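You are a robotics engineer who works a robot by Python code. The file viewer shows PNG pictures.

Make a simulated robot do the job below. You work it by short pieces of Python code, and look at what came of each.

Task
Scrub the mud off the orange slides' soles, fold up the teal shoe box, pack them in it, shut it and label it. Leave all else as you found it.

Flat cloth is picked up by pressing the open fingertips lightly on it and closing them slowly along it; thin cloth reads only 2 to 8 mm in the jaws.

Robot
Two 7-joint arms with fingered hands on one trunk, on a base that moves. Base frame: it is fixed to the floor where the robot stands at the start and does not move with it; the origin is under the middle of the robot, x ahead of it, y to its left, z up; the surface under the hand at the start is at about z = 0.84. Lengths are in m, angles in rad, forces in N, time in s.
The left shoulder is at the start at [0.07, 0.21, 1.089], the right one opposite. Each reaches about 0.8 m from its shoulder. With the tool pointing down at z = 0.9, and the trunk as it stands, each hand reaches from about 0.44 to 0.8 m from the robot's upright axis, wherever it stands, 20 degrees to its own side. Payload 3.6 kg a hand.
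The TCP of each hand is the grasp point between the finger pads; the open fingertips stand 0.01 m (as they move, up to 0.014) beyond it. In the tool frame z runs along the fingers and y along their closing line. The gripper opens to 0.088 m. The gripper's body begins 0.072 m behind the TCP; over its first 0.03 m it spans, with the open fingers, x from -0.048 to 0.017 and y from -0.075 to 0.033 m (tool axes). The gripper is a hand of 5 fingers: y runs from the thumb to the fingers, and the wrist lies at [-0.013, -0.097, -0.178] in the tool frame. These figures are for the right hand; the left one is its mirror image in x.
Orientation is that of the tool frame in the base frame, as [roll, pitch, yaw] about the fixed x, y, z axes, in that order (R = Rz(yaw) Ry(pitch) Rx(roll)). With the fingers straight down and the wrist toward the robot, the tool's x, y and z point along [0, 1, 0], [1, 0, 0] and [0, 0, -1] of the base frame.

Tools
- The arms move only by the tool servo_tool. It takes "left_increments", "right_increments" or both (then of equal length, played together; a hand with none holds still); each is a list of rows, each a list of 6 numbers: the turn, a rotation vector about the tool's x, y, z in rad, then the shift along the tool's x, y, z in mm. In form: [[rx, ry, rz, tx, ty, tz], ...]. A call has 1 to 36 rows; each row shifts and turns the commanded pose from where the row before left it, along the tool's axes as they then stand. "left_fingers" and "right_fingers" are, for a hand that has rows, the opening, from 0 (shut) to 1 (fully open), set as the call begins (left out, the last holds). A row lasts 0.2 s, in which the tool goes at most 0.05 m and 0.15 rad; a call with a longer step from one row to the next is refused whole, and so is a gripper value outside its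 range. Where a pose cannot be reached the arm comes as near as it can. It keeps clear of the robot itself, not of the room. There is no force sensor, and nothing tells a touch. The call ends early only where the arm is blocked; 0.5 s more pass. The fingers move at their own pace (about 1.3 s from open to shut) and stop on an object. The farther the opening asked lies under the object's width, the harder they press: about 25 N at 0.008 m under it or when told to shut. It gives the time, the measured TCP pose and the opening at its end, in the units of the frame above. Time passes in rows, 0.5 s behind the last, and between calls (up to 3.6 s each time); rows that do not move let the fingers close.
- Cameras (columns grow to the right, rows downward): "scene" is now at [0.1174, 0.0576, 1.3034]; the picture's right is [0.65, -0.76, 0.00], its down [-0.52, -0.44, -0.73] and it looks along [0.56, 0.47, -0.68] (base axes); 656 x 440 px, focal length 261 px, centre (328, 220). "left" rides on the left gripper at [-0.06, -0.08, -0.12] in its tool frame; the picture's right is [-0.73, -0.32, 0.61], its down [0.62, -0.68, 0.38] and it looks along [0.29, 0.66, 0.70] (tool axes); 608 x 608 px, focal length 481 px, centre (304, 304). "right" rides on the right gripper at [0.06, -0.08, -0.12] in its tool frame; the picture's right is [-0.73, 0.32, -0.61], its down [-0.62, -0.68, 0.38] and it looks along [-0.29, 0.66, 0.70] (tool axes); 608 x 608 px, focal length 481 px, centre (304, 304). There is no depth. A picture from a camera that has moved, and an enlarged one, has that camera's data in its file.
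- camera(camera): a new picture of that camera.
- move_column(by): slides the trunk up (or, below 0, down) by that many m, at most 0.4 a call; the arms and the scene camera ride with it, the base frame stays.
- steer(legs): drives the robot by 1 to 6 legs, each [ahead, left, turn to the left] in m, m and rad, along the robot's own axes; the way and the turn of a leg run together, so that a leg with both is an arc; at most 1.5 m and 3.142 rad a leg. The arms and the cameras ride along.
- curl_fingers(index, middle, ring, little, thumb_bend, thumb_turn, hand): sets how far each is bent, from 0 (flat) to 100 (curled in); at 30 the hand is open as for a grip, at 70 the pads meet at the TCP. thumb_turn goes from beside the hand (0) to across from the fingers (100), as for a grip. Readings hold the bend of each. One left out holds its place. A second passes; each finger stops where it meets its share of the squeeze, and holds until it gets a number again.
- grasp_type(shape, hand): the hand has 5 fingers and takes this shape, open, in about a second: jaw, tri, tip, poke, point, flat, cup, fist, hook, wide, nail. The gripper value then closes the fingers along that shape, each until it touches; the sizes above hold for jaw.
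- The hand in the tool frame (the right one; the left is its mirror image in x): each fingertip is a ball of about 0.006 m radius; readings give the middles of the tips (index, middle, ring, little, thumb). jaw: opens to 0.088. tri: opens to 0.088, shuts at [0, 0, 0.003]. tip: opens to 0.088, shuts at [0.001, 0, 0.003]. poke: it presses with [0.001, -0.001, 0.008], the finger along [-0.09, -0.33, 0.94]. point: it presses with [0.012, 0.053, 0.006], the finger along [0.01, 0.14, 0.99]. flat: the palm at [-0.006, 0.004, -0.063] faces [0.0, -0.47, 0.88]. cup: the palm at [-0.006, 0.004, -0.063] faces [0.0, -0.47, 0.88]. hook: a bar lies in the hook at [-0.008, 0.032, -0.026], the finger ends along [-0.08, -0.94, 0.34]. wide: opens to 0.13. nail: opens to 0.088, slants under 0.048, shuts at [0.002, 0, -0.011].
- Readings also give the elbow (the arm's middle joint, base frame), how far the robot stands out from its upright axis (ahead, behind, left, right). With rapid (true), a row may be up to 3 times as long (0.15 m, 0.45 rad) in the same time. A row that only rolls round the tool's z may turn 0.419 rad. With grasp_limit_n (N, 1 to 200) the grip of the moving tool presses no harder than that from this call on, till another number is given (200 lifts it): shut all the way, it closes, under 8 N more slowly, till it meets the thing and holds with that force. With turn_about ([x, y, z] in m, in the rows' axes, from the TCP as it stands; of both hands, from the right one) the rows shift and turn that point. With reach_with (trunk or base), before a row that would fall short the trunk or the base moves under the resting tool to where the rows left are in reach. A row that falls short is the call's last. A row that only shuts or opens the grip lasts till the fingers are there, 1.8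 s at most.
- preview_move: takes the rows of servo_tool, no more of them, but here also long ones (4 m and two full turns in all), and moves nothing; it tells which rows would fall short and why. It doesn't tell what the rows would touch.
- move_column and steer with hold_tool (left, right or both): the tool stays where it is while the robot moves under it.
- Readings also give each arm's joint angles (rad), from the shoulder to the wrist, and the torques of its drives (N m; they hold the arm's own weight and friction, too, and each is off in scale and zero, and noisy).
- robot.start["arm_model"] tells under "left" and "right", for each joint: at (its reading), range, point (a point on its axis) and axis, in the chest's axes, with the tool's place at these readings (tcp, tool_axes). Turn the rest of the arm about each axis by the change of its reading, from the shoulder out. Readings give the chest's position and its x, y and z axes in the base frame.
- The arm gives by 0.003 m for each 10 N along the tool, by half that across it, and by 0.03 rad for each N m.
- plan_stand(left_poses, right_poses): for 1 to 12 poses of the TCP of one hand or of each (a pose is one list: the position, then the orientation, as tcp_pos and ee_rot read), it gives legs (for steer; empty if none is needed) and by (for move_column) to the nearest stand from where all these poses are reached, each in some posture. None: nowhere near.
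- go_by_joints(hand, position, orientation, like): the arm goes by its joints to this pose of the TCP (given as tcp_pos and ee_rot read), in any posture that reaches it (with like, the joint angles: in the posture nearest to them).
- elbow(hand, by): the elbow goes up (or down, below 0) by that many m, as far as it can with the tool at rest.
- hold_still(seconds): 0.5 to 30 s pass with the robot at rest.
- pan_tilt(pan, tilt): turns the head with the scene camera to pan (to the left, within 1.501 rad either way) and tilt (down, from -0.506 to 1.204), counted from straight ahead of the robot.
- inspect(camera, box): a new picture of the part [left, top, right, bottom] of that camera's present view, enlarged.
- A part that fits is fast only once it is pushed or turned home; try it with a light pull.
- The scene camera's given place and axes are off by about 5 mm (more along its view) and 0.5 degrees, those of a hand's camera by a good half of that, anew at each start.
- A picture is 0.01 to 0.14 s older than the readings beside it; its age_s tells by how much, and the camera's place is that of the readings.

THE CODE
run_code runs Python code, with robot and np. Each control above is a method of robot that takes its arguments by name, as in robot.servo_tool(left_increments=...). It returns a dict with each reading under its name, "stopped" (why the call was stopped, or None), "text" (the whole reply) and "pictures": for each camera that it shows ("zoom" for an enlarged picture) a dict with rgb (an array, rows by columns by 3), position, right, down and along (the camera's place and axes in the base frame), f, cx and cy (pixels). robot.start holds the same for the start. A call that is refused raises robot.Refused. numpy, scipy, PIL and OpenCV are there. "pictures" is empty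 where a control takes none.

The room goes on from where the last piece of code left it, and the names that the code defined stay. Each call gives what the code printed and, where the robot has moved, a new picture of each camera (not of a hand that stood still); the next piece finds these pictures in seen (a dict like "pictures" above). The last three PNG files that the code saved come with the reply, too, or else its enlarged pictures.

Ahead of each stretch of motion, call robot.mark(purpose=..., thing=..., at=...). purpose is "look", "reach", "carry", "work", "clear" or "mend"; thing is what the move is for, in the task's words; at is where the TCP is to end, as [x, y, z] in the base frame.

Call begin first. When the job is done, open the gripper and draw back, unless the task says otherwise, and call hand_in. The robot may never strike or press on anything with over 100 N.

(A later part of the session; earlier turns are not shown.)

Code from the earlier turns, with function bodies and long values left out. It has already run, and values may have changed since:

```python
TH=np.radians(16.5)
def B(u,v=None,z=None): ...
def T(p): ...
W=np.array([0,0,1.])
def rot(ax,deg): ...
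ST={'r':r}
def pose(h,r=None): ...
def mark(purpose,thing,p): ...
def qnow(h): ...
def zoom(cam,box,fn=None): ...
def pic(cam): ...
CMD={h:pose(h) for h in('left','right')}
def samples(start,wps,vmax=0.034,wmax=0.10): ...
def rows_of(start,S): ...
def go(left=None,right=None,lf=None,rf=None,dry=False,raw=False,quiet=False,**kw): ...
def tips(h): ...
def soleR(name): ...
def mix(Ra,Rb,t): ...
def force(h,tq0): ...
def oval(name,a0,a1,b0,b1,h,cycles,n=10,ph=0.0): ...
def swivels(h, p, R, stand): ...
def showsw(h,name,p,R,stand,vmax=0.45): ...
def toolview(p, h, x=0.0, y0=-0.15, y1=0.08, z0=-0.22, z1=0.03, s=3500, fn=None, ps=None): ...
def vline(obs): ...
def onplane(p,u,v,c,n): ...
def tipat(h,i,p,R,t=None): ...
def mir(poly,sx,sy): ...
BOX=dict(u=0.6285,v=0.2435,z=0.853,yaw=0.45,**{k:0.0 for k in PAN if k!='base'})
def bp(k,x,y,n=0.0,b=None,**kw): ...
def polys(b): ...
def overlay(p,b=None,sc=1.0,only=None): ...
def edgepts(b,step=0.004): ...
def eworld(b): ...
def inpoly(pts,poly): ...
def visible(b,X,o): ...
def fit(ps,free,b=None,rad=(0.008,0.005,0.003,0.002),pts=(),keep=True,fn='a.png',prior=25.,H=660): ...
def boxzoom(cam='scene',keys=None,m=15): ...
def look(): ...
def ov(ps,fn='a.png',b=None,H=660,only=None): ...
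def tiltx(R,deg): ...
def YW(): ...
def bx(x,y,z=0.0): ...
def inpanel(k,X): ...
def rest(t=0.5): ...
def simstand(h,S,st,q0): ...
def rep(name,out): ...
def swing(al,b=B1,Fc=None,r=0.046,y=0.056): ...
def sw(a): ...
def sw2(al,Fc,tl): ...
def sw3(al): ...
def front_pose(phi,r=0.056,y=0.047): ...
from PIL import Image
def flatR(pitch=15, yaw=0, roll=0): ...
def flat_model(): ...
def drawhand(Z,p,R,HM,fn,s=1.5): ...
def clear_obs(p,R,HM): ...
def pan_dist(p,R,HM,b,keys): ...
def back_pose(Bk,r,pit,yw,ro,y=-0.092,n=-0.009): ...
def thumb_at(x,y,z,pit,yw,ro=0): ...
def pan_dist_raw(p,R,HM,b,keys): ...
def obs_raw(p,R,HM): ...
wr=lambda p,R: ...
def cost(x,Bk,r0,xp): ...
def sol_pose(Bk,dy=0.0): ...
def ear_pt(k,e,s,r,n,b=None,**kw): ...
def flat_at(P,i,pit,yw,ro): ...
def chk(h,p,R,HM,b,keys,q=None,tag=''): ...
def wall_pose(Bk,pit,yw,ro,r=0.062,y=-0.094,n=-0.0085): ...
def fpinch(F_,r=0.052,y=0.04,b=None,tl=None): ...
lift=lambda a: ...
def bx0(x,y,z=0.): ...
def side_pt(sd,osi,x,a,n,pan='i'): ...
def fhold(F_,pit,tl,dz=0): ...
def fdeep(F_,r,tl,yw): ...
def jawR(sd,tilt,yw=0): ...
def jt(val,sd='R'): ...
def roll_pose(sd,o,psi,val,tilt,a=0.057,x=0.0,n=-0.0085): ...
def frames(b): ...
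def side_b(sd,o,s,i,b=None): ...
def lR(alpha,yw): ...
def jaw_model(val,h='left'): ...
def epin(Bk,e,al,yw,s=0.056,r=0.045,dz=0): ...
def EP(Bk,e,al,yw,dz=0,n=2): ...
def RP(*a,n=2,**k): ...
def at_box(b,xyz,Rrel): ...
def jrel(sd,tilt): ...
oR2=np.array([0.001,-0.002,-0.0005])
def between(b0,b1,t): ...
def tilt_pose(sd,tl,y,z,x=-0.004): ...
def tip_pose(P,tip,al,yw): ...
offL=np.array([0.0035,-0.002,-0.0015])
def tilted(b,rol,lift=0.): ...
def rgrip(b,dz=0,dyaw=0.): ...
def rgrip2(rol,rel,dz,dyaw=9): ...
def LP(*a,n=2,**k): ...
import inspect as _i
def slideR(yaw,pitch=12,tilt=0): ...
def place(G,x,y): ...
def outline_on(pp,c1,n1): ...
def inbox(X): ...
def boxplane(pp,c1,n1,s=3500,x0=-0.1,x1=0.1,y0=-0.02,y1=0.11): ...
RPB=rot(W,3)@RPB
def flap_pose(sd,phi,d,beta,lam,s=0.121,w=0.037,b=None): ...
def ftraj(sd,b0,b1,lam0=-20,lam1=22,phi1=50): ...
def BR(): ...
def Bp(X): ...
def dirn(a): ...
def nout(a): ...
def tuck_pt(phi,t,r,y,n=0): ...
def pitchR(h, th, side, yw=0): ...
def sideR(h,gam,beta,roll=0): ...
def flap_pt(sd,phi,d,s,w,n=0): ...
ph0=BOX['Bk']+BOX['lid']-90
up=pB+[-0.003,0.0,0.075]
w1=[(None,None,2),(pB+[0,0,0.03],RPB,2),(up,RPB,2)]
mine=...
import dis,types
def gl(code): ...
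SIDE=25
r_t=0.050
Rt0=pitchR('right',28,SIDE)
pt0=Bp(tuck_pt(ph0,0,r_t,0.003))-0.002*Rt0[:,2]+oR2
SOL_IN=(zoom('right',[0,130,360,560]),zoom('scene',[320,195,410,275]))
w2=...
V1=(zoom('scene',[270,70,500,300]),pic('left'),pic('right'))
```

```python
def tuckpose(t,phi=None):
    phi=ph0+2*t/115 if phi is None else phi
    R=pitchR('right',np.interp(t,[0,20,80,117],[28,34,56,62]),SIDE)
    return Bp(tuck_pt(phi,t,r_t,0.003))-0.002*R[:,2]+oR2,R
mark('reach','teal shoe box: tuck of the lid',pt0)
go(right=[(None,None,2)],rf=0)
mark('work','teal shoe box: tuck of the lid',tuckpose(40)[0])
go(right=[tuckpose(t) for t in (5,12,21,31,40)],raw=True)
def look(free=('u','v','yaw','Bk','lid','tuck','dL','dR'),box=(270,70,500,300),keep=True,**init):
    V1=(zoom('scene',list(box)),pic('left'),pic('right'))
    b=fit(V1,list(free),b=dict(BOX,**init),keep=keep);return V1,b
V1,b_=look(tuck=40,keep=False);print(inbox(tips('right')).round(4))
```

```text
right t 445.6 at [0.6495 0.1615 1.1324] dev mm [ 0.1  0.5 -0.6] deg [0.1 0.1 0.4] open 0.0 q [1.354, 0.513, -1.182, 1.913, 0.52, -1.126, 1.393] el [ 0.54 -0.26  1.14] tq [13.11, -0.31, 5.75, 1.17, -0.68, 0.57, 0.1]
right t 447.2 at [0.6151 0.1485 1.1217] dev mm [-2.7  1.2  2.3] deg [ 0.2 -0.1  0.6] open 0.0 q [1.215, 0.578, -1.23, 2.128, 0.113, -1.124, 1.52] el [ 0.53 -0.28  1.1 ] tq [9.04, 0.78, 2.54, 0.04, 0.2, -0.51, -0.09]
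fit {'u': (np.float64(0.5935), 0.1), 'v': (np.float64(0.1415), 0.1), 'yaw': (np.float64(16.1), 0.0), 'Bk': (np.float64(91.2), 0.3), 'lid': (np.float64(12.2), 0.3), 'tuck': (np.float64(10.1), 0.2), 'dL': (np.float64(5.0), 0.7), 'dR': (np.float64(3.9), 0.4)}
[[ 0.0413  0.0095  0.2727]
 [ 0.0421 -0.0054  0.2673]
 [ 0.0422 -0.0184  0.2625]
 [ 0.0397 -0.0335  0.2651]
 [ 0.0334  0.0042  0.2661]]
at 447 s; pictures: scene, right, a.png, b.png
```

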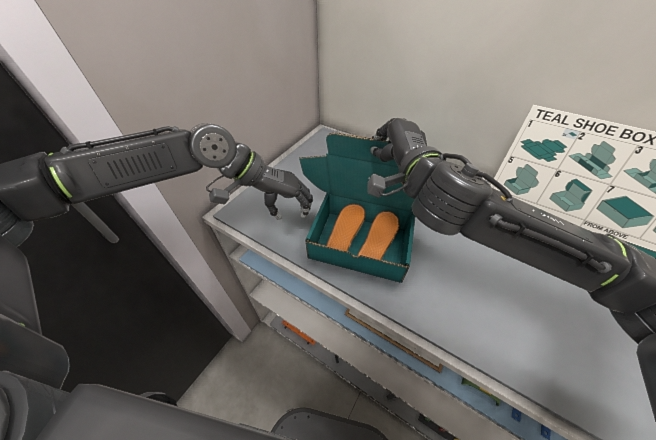

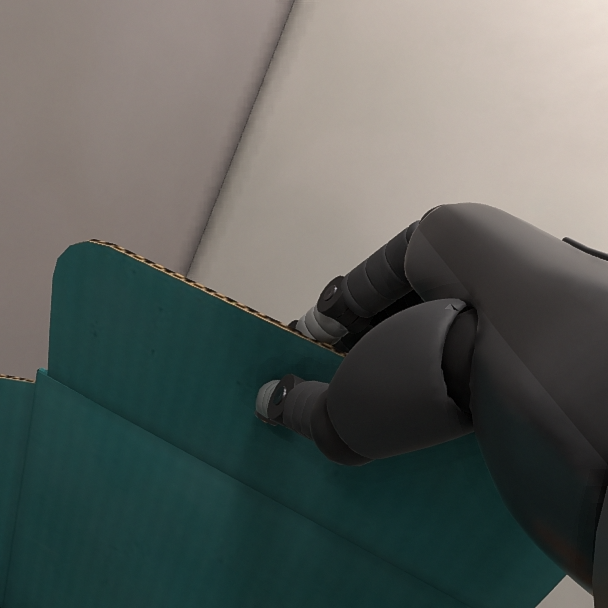

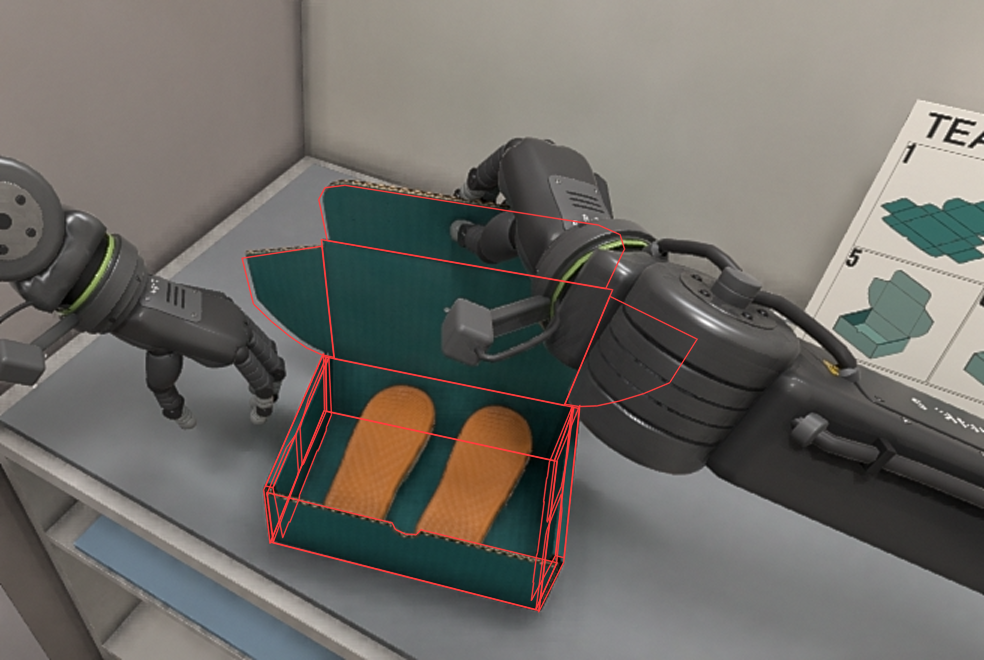

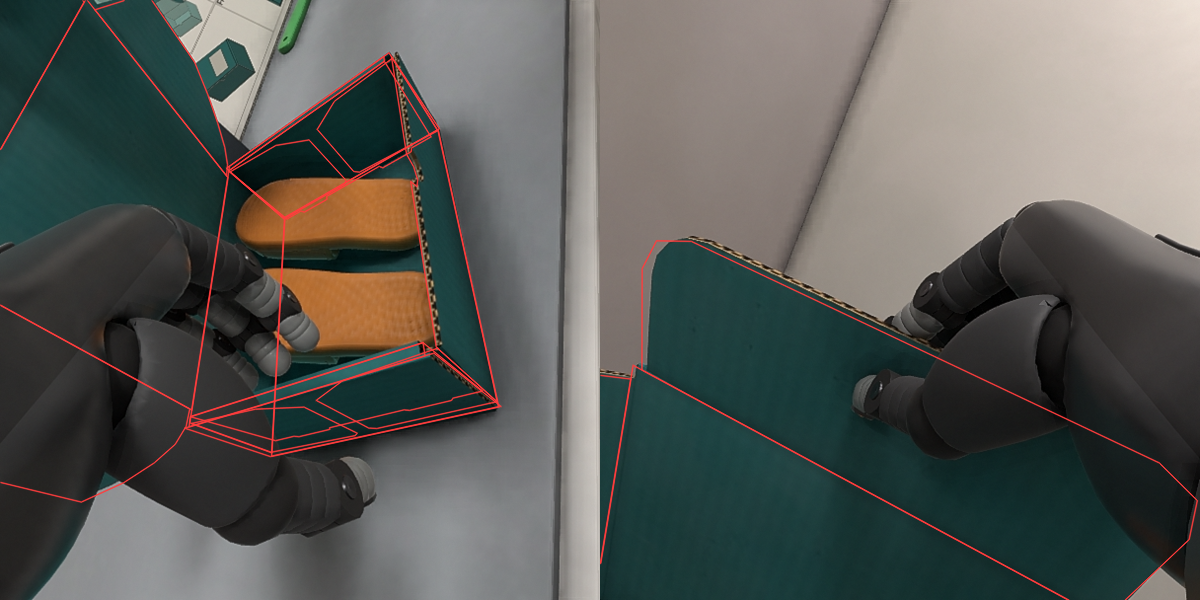

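```python
b_=fit(V1,['u','v','yaw','pit','rol','F','Bk','lid','tuck','dL','dR','oL','oR'],b=b_,fn=None,keep=False)
b_=fit(V1,['u','v','yaw','F','Bk','lid','tuck','dL','dR','oL','oR'],b=dict(b_,pit=0,rol=0),fn=None)
print(inpanel('tuck',tips('right')).round(4))
print('left now',inbox(pose('left')[0]))
RLh=jawR('L',-8)
for zz_ in (0.10,0.06,0.04,0.035,0.03,0.025):
    chk('left',Bp([-0.028,0.108,zz_]),RLh,jaw_model(0.12 if zz_<0.05 else 0.35,'left'),BOX,['lid','dL','tuck','sL','F'],tag=str(zz_))
print(CMD['left'][0],pose('left')[0])
```

```text
fit {'u': (np.float64(0.5932), 0.1), 'v': (np.float64(0.1411), 0.1), 'yaw': (np.float64(15.4), 0.0), 'pit': (np.float64(0.8), 0.1), 'rol': (np.float64(0.1), 0.0), 'F': (np.float64(88.0), 0.2), 'Bk': (np.float64(89.9), 0.3), 'lid': (np.float64(15.0), 0.3), 'tuck': (np.float64(9.3), 0.3), 'dL': (np.float64(1.3), 0.4), 'dR': (np.float64(2.7), 0.4), 'oL': (np.float64(90.0), 0.1), 'oR': (np.float64(89.6), 0.1)}
fit {'u': (np.float64(0.5939), 0.1), 'v': (np.float64(0.1427), 0.1), 'yaw': (np.float64(15.5), 0.0), 'F': (np.float64(84.6), 0.1), 'Bk': (np.float64(91.0), 0.2), 'lid': (np.float64(12.7), 0.3), 'tuck': (np.float64(9.8), 0.2), 'dL': (np.float64(-1.6), 0.4), 'dR': (np.float64(2.8), 0.4), 'oL': (np.float64(90.9), 0.1), 'oR': (np.float64(87.8), 0.1)}
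[[ 0.3585  0.0079 -0.0054]
 [ 0.3524 -0.0068 -0.0058]
 [ 0.3473 -0.0196 -0.0056]
 [ 0.3498 -0.0349 -0.0063]
 [ 0.3552  0.0016  0.0037]]
left now [-0.0656  0.1484  0.1335]
0.1 0.0 [ 1.51  0.75 -1.63  1.57  1.93 -1.14 -0.93] el [0.26 0.42 1.17] {} {'sL': (0.018, 0)}
0.06 0.0 [ 1.45  0.73 -1.66  1.54  1.9  -1.08 -0.97] el [0.26 0.42 1.16] {} {'sL': (0.012, 30)}
0.04 0.0 [ 1.41  0.72 -1.68  1.52  1.89 -1.04 -0.99] el [0.26 0.41 1.15] {} {'sL': (0.004, 32)}
0.035 0.0 [ 1.41  0.72 -1.68  1.51  1.89 -1.04 -1.  ] el [0.27 0.41 1.14] {'mat': 0.025} {'sL': (0.002, 32)}
0.03 0.0 [ 1.4   0.72 -1.68  1.51  1.89 -1.03 -1.01] el [0.27 0.41 1.14] {'mat': 0.02} {'sL': (0.002, 32)}
0.025 0.0 [ 1.39  0.71 -1.68  1.5   1.88 -1.02 -1.01] el [0.27 0.41 1.14] {'mat': 0.015} {'sL': (0.001, 33)}
[0.4957 0.2659 0.9857] [0.4911 0.2682 0.986 ]
at 447 s; pictures: none, as the robot has not moved
```

```python
RLh=jawR('L',-8)
hl=lambda z_: Bp([-0.028,0.1075,z_])+offL
mark('reach','teal shoe box: left wall, to hold the box',hl(0.058))
go(left=[(hl(0.115)+BR()@[-0.008,0.008,0],mix(CMD['left'][1],RLh,0.75),3),(hl(0.09),RLh,2),(hl(0.058),RLh,2)],lf=0.35)
print(inbox(pose('left')[0]),inbox(tips('left')).round(4))
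Image.fromarray(zoom('scene',[270,130,440,290])['rgb']).save('a.png')
```

```text
left t 449.2 at [0.538  0.2374 0.912 ] dev mm [-3.8  0.6  3. ] deg [ 0.1 -0.4  0.2] open 0.0308 q [1.45, 0.742, -1.66, 1.566, 1.887, -1.066, -0.949] el [0.26 0.42 1.16] tq [9.37, 1.2, 6.27, 0.93, 0.25, 0.18, -0.01]
[-0.0286  0.1062  0.0595] [[-0.0339  0.0861  0.0538]
 [-0.0192  0.086   0.0538]
 [-0.0053  0.0847  0.057 ]
 [ 0.0076  0.0814  0.0662]
 [-0.0291  0.127   0.0608]]
at 449 s; pictures: scene, left, a.png
```

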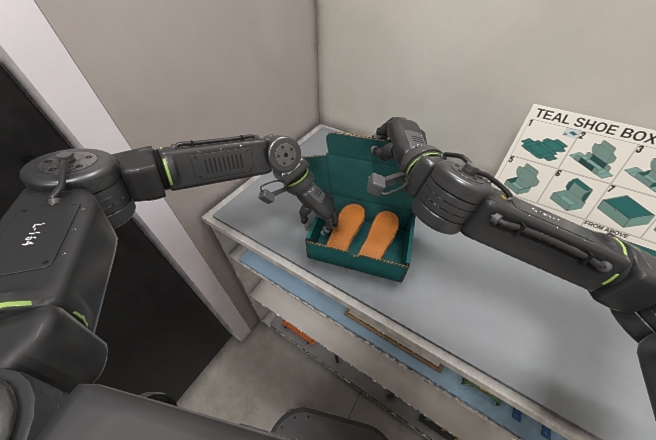

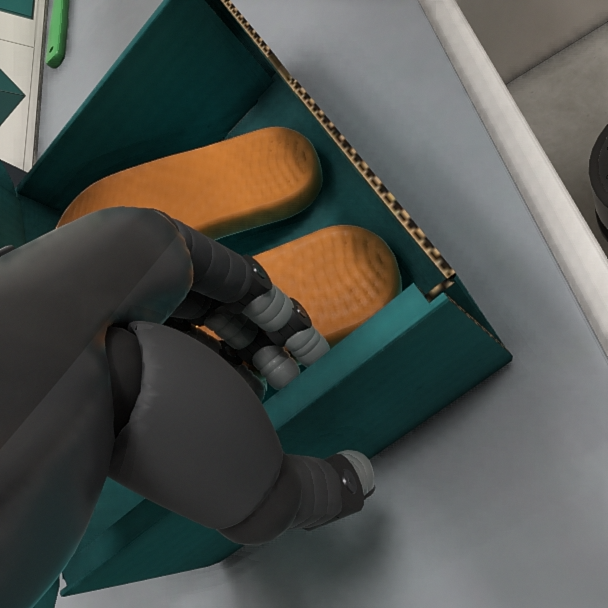

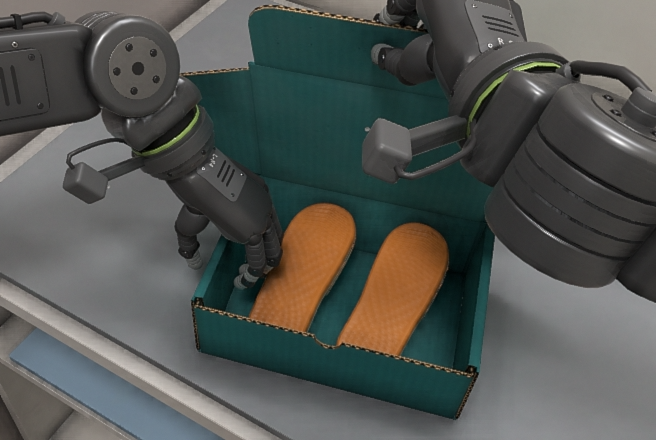

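```python
sh=BR()@[0,0.001,0]
mark('work','teal shoe box: hold it down',hl(0.027))
go(left=[(hl(0.051)+sh,RLh,1),(hl(0.036)+sh,RLh,2),(hl(0.022)+sh,RLh,3)],lf=0)
print(inbox(pose('left')[0]))
V1,b_=look(keep=False)
```

```text
left t 451.0 at [0.5385 0.2374 0.8777] dev mm [-3.  -0.3  4.7] deg [ 0.  -0.7  0. ] open 0.0041 q [1.393, 0.717, -1.686, 1.517, 1.873, -1.009, -1.0] el [0.26 0.41 1.14] tq [7.41, 2.37, 3.13, -1.84, -0.37, -0.37, 0.11]
[-0.0281  0.1061  0.0252]
fit {'u': (np.float64(0.5952), 0.1), 'v': (np.float64(0.1432), 0.1), 'yaw': (np.float64(15.9), 0.0), 'Bk': (np.float64(96.0), 0.7), 'lid': (np.float64(6.8), 1.0), 'tuck': (np.float64(10.3), 0.4), 'dL': (np.float64(-12.7), 0.5), 'dR': (np.float64(40.2), 4.5)}
at 451 s; pictures: scene, left, a.png, b.png
```

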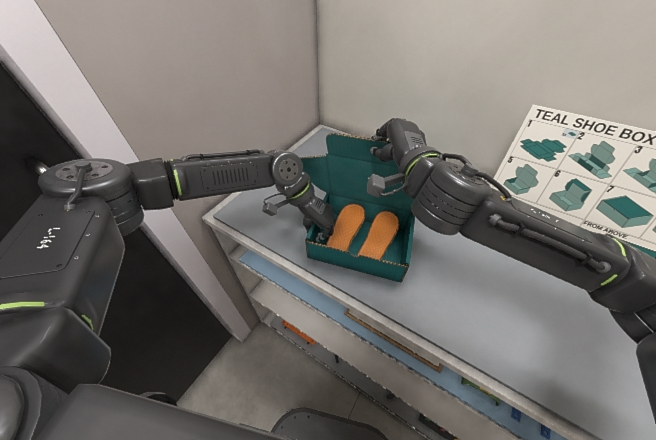

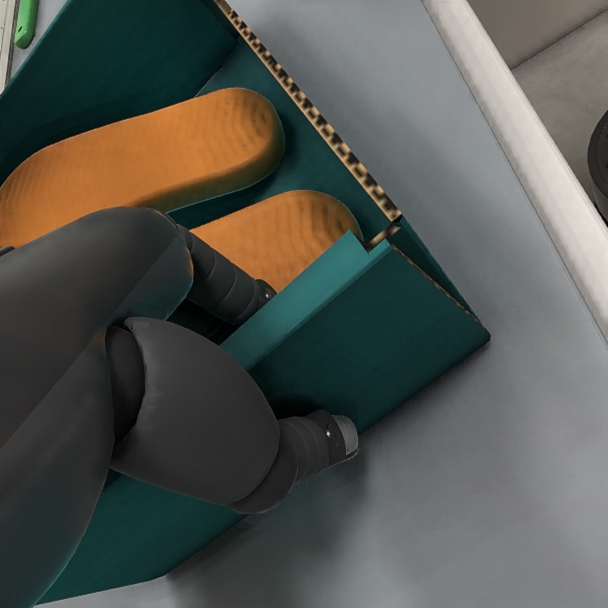

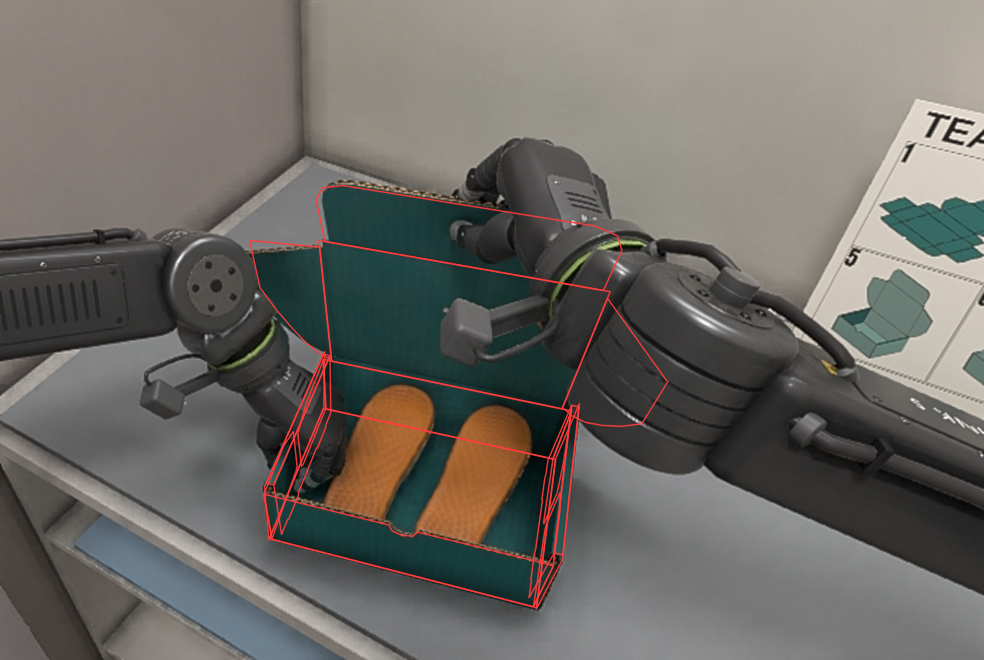

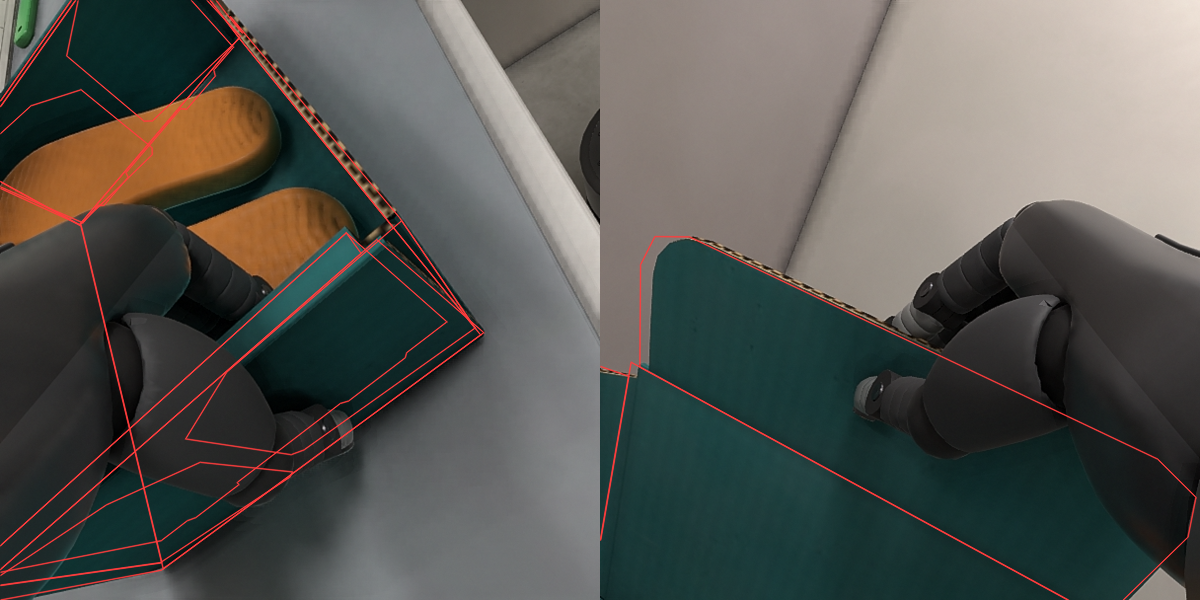

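```python
BOX.update(u=0.5945,v=0.1428,yaw=15.7,Bk=91,lid=12.3,tuck=10,dL=0,dR=2)
HG=np.array([0.078,0,0.0745])
pr_,Rr_=pose('right');print(inbox(pr_+0.003*Rr_[:,2]),tuck_pt(13.3,10,0.048,0.002))
def tp(phi,t,th_,side,r=0.048,yw=0):
    R=pitchR('right',th_,side,yw);return Bp(tuck_pt(phi,t,r,0.002))-0.003*R[:,2]+np.array([0,-0.001,0]),R
WP=[(13,14,52,26,5),(11.5,20,66,28,3),(9,30,77,30,1),(5.5,45,83,32,0),(3,70,85,32,0),(3,95,85,32,0),(3,114,86,32,0)]
NR=[2,2,2,2,2,2,2]
w=[(*tp(a,b,c_,d_,yw=e_),n_) for (a,b,c_,d_,e_),n_ in zip(WP,NR)]
S=samples(CMD['right'],w);q=qnow('right')
for i,(p,R) in enumerate(S):
    if i%2: 
        a,b=WP[i//2][:2];q=chk('right',p,R,jaw_model(0.03,'right'),dict(BOX,lid=a-1,tuck=b),['lid','tuck','F','dR','oR'],q,tag=str(WP[i//2]))
A_=np.array(rows_of(CMD['right'],S));print(np.linalg.norm(A_[:,:3],axis=1).round(3))
```

```text
[0.0224 0.0013 0.267 ] [0.0234 0.002  0.2694]
(13, 14, 52, 26, 5) 0.0001 [ 1.13  0.56 -1.26  2.14 -0.2  -1.12  1.58] el [ 0.52 -0.28  1.08] {} {'tuck': (-0.003, 0)}
(11.5, 20, 66, 28, 3) 0.0 [ 1.02  0.56 -1.29  2.1  -0.62 -1.02  1.7 ] el [ 0.51 -0.29  1.05] {} {'tuck': (-0.003, 0)}
(9, 30, 77, 30, 1) 0.0 [ 0.94  0.54 -1.31  2.01 -0.96 -0.96  1.84] el [ 0.5  -0.29  1.03] {} {'tuck': (-0.004, 0)}
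(5.5, 45, 83, 32, 0) 0.0 [ 0.91  0.54 -1.32  1.94 -1.18 -0.92  1.98] el [ 0.49 -0.29  1.02] {} {'tuck': (-0.003, 0)}
(3, 70, 85, 32, 0) 0.0 [ 0.88  0.53 -1.34  1.9  -1.29 -0.93  2.05] el [ 0.49 -0.29  1.01] {} {'tuck': (-0.001, 0)}
(3, 95, 85, 32, 0) 0.0 [ 0.85  0.53 -1.36  1.86 -1.36 -0.95  2.1 ] el [ 0.48 -0.29  1.01] {} {'tuck': (-0.003, 10)}
(3, 114, 86, 32, 0) 0.0 [ 0.84  0.52 -1.38  1.8  -1.43 -0.96  2.17] el [ 0.48 -0.28  1.  ] {} {'tuck': (-0.006, 10), 'F': (0.018, 36)}
[0.077 0.113 0.122 0.123 0.106 0.086 0.063 0.043 0.024 0.011 0.    0.
 0.008 0.009]
at 451 s; pictures: none, as the robot has not moved
```

```python
w=[(*tp(a,b,c_,d_,r=0.0455,yw=e_),n_) for (a,b,c_,d_,e_),n_ in zip(WP[:4],NR)]
mark('work','teal shoe box: tuck of the lid',w[-1][0])
go(left=[(CMD['left'][0]+[0,0,-0.0035],None,2)],right=w)
V1,b_=look(free=('u','v','yaw','lid','tuck'),lid=6,tuck=42,keep=False);print(inpanel('tuck',tips('right')).round(4))
```

```text
left t 453.3 at [0.5394 0.238  0.8771] dev mm [-2.1  0.2  7.6] deg [ 0.1 -0.7 -0.2] open 0.0032 q [1.391, 0.716, -1.684, 1.513, 1.874, -1.011, -1.005] el [0.26 0.41 1.14] tq [5.09, 3.19, 0.44, -2.12, -0.75, -0.62, 0.04]
right t 453.3 at [0.6168 0.1505 1.1098] dev mm [-2.1  1.4 -0.7] deg [-0.6  0.3  0.4] open 0.0 q [0.916, 0.548, -1.323, 1.946, -1.171, -0.915, 1.976] el [ 0.5  -0.29  1.02] tq [12.03, 0.3, 6.35, 2.92, -0.95, -1.04, 0.17]
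fit {'u': (np.float64(0.5954), 0.1), 'v': (np.float64(0.1422), 0.1), 'yaw': (np.float64(15.6), 0.0), 'lid': (np.float64(6.1), 0.1), 'tuck': (np.float64(48.8), 0.2)}
[[ 0.3482  0.006   0.0023]
 [ 0.3437 -0.0058 -0.0009]
 [ 0.3399 -0.018  -0.0053]
 [ 0.3407 -0.0334 -0.0038]
 [ 0.3383  0.0031  0.006 ]]
at 453 s; pictures: scene, right, a.png, b.png
```

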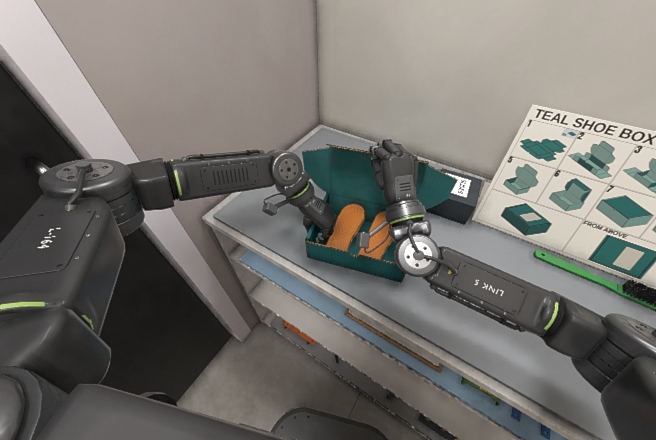

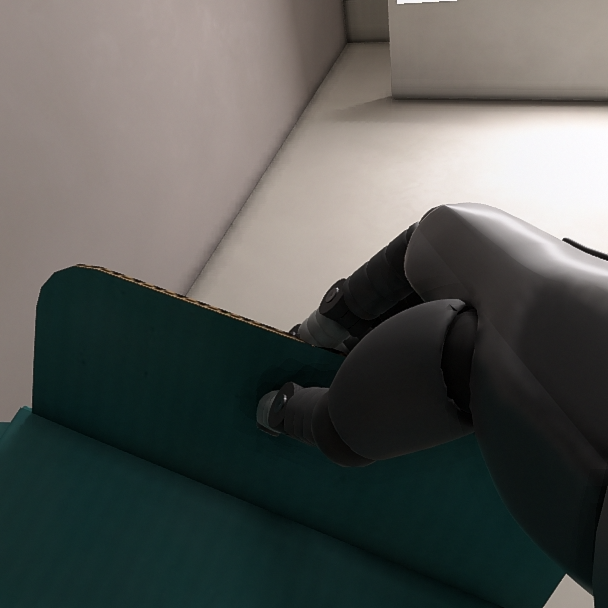

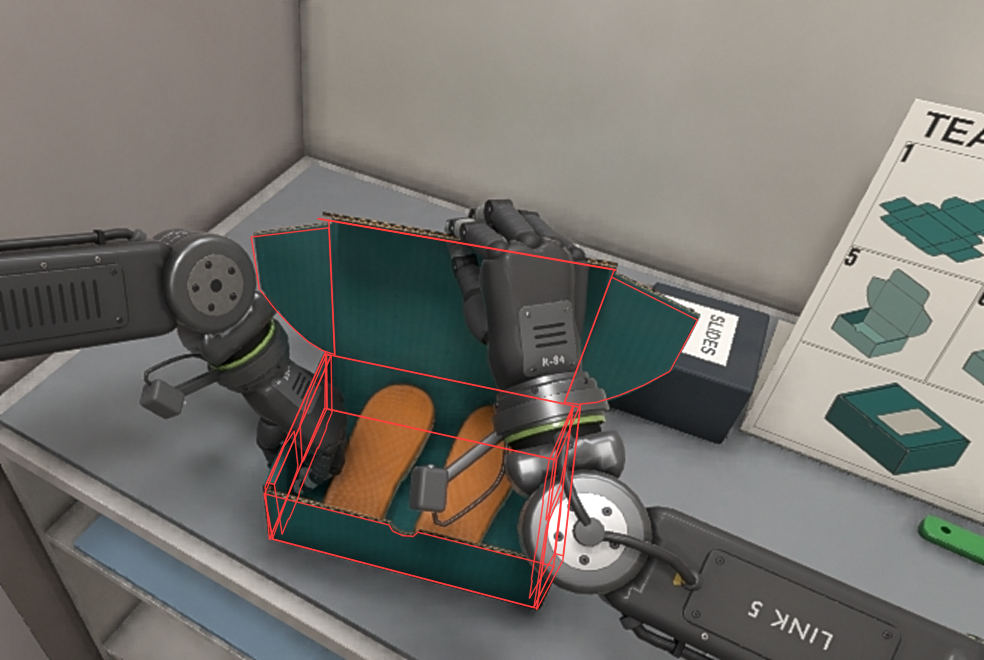

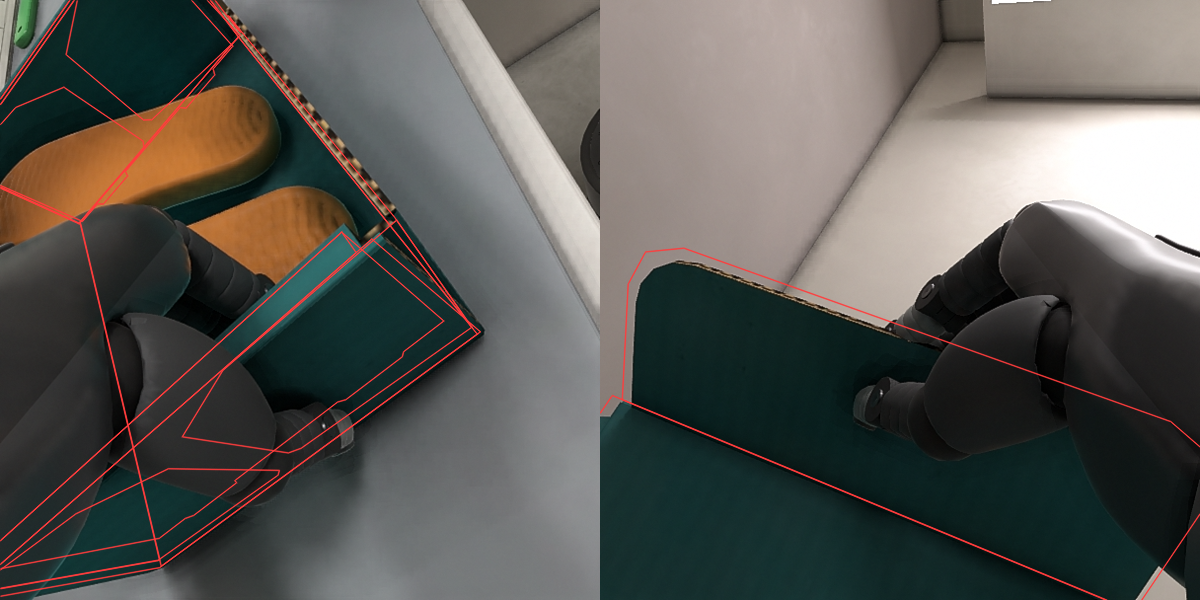

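```python
BOX.update(lid=6.1,tuck=48.8);print(inpanel('tuck',tips('right')).round(4))
w=[(*tp(a,b,c_,d_,r=0.0455),n_) for a,b,c_,d_,n_ in [(4,70,85,32,2),(3.5,95,86,32,2),(3.5,118,87,32,3)]]
mark('work','teal shoe box: tuck of the lid',w[-1][0])
go(right=w+[(None,None,4)])
V1,b_=look(free=('u','v','yaw','lid','tuck'),lid=3,tuck=112,keep=False);BOX.update(lid=b_['lid'],tuck=b_['tuck']);print(inpanel('tuck',tips('right')).round(4))
```

```text
[[ 0.3552  0.006  -0.0076]
 [ 0.3497 -0.0058 -0.0079]
 [ 0.3441 -0.018  -0.0095]
 [ 0.3456 -0.0334 -0.0087]
 [ 0.3489  0.0031  0.0008]]
right t 455.5 at [0.6186 0.1506 1.0684] dev mm [-2.   1.1 10.3] deg [ 0.8 -2.4 -0.1] open 0.0 q [0.846, 0.504, -1.377, 1.768, -1.506, -0.977, 2.201] el [ 0.48 -0.28  1.  ] tq [0.43, 4.4, -3.21, -3.02, 3.38, 1.48, 0.54]
fit {'u': (np.float64(0.5967), 0.1), 'v': (np.float64(0.1424), 0.1), 'yaw': (np.float64(15.9), 0.0), 'lid': (np.float64(0.9), 0.1), 'tuck': (np.float64(109.1), 0.1)}
[[ 0.3574  0.0065 -0.006 ]
 [ 0.3495 -0.0044 -0.0069]
 [ 0.3414 -0.0173 -0.0065]
 [ 0.3462 -0.0337 -0.006 ]
 [ 0.3579  0.0002  0.0026]]
at 456 s; pictures: scene, right, a.png, b.png
```

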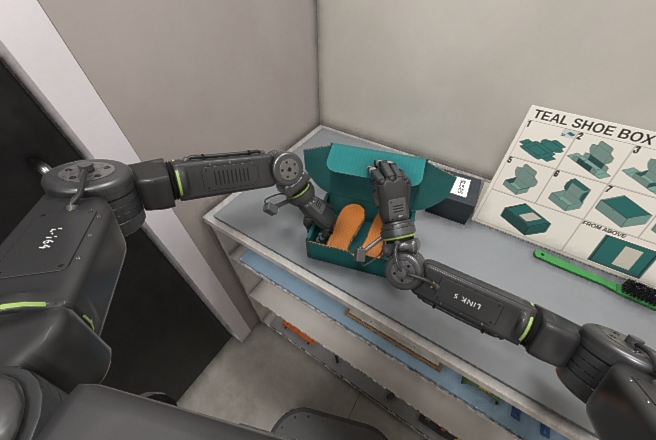

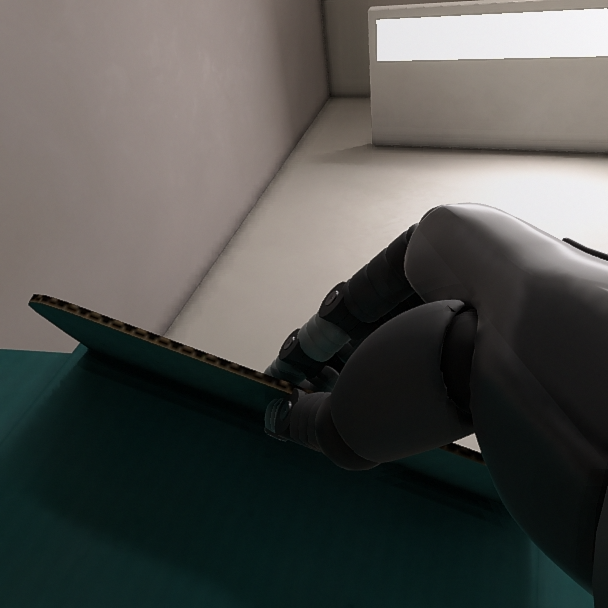

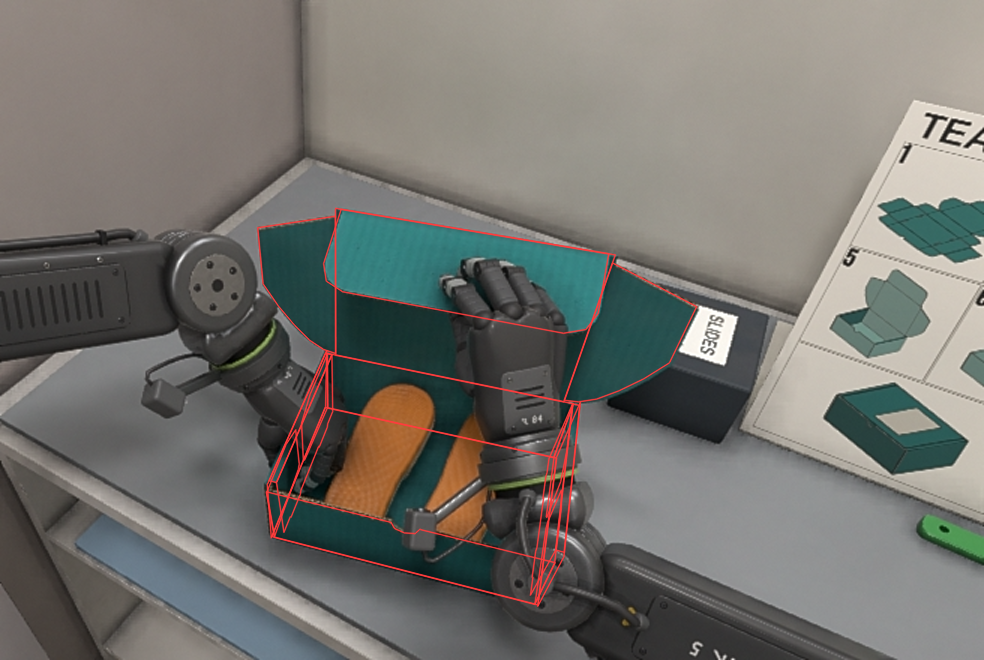

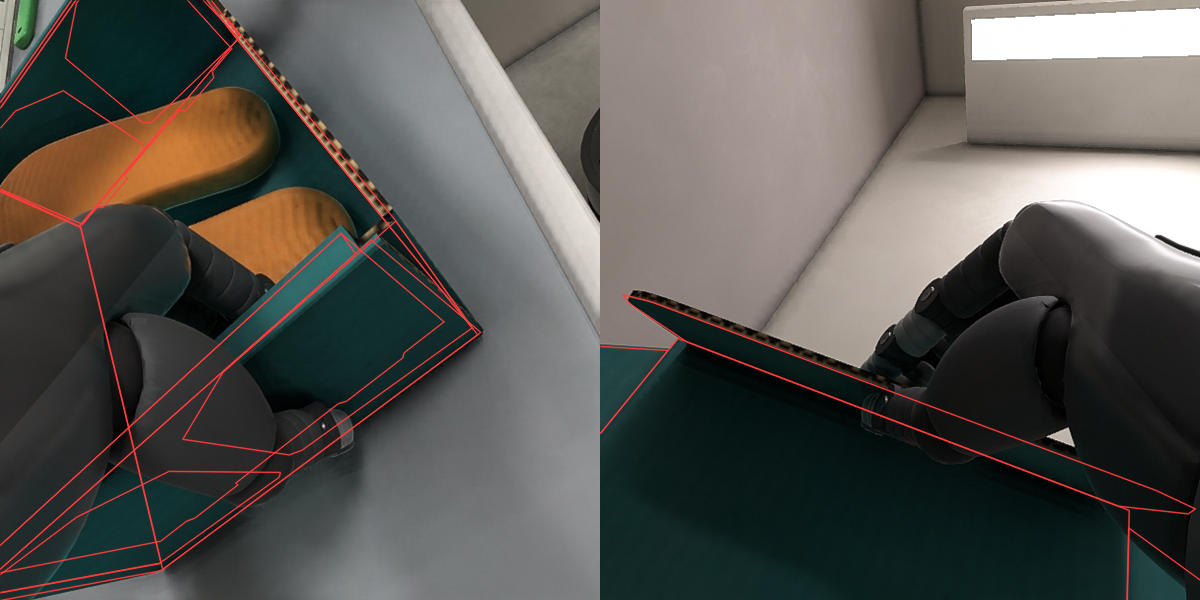

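```python
p0,R0=CMD['right'];pp_=p0-0.0135*R0[:,1]+BR()@[-0.003,0,0]
mark('work','teal shoe box: tuck of the lid',pp_)
go(right=[(p0*0.7+pp_*0.3,None,1),(pp_,None,2),(None,None,3)],rf=0.33)
V1,b_=look(free=('u','v','yaw','lid','tuck'),lid=2,tuck=118,keep=False);BOX.update(lid=b_['lid'],tuck=b_['tuck']);print(inpanel('tuck',tips('right')).round(4))
```

```text
right t 457.3 at [0.6168 0.1483 1.046 ] dev mm [-0.2 -0.2  1.4] deg [ 0.6 -0.3  0.3] open 0.0317 q [0.836, 0.51, -1.414, 1.758, -1.504, -1.002, 2.232] el [ 0.48 -0.28  1.  ] tq [9.44, 0.11, 3.13, 2.37, 0.22, 0.03, 0.04]
fit {'u': (np.float64(0.5955), 0.1), 'v': (np.float64(0.1427), 0.1), 'yaw': (np.float64(15.7), 0.0), 'lid': (np.float64(0.5), 0.1), 'tuck': (np.float64(117.8), 0.1)}
[[ 0.3594  0.0049 -0.0115]
 [ 0.3527 -0.0065 -0.0082]
 [ 0.3506 -0.0208 -0.0076]
 [ 0.3492 -0.0369 -0.0071]
 [ 0.3802  0.0005  0.0252]]
at 458 s; pictures: scene, right, a.png, b.png
```

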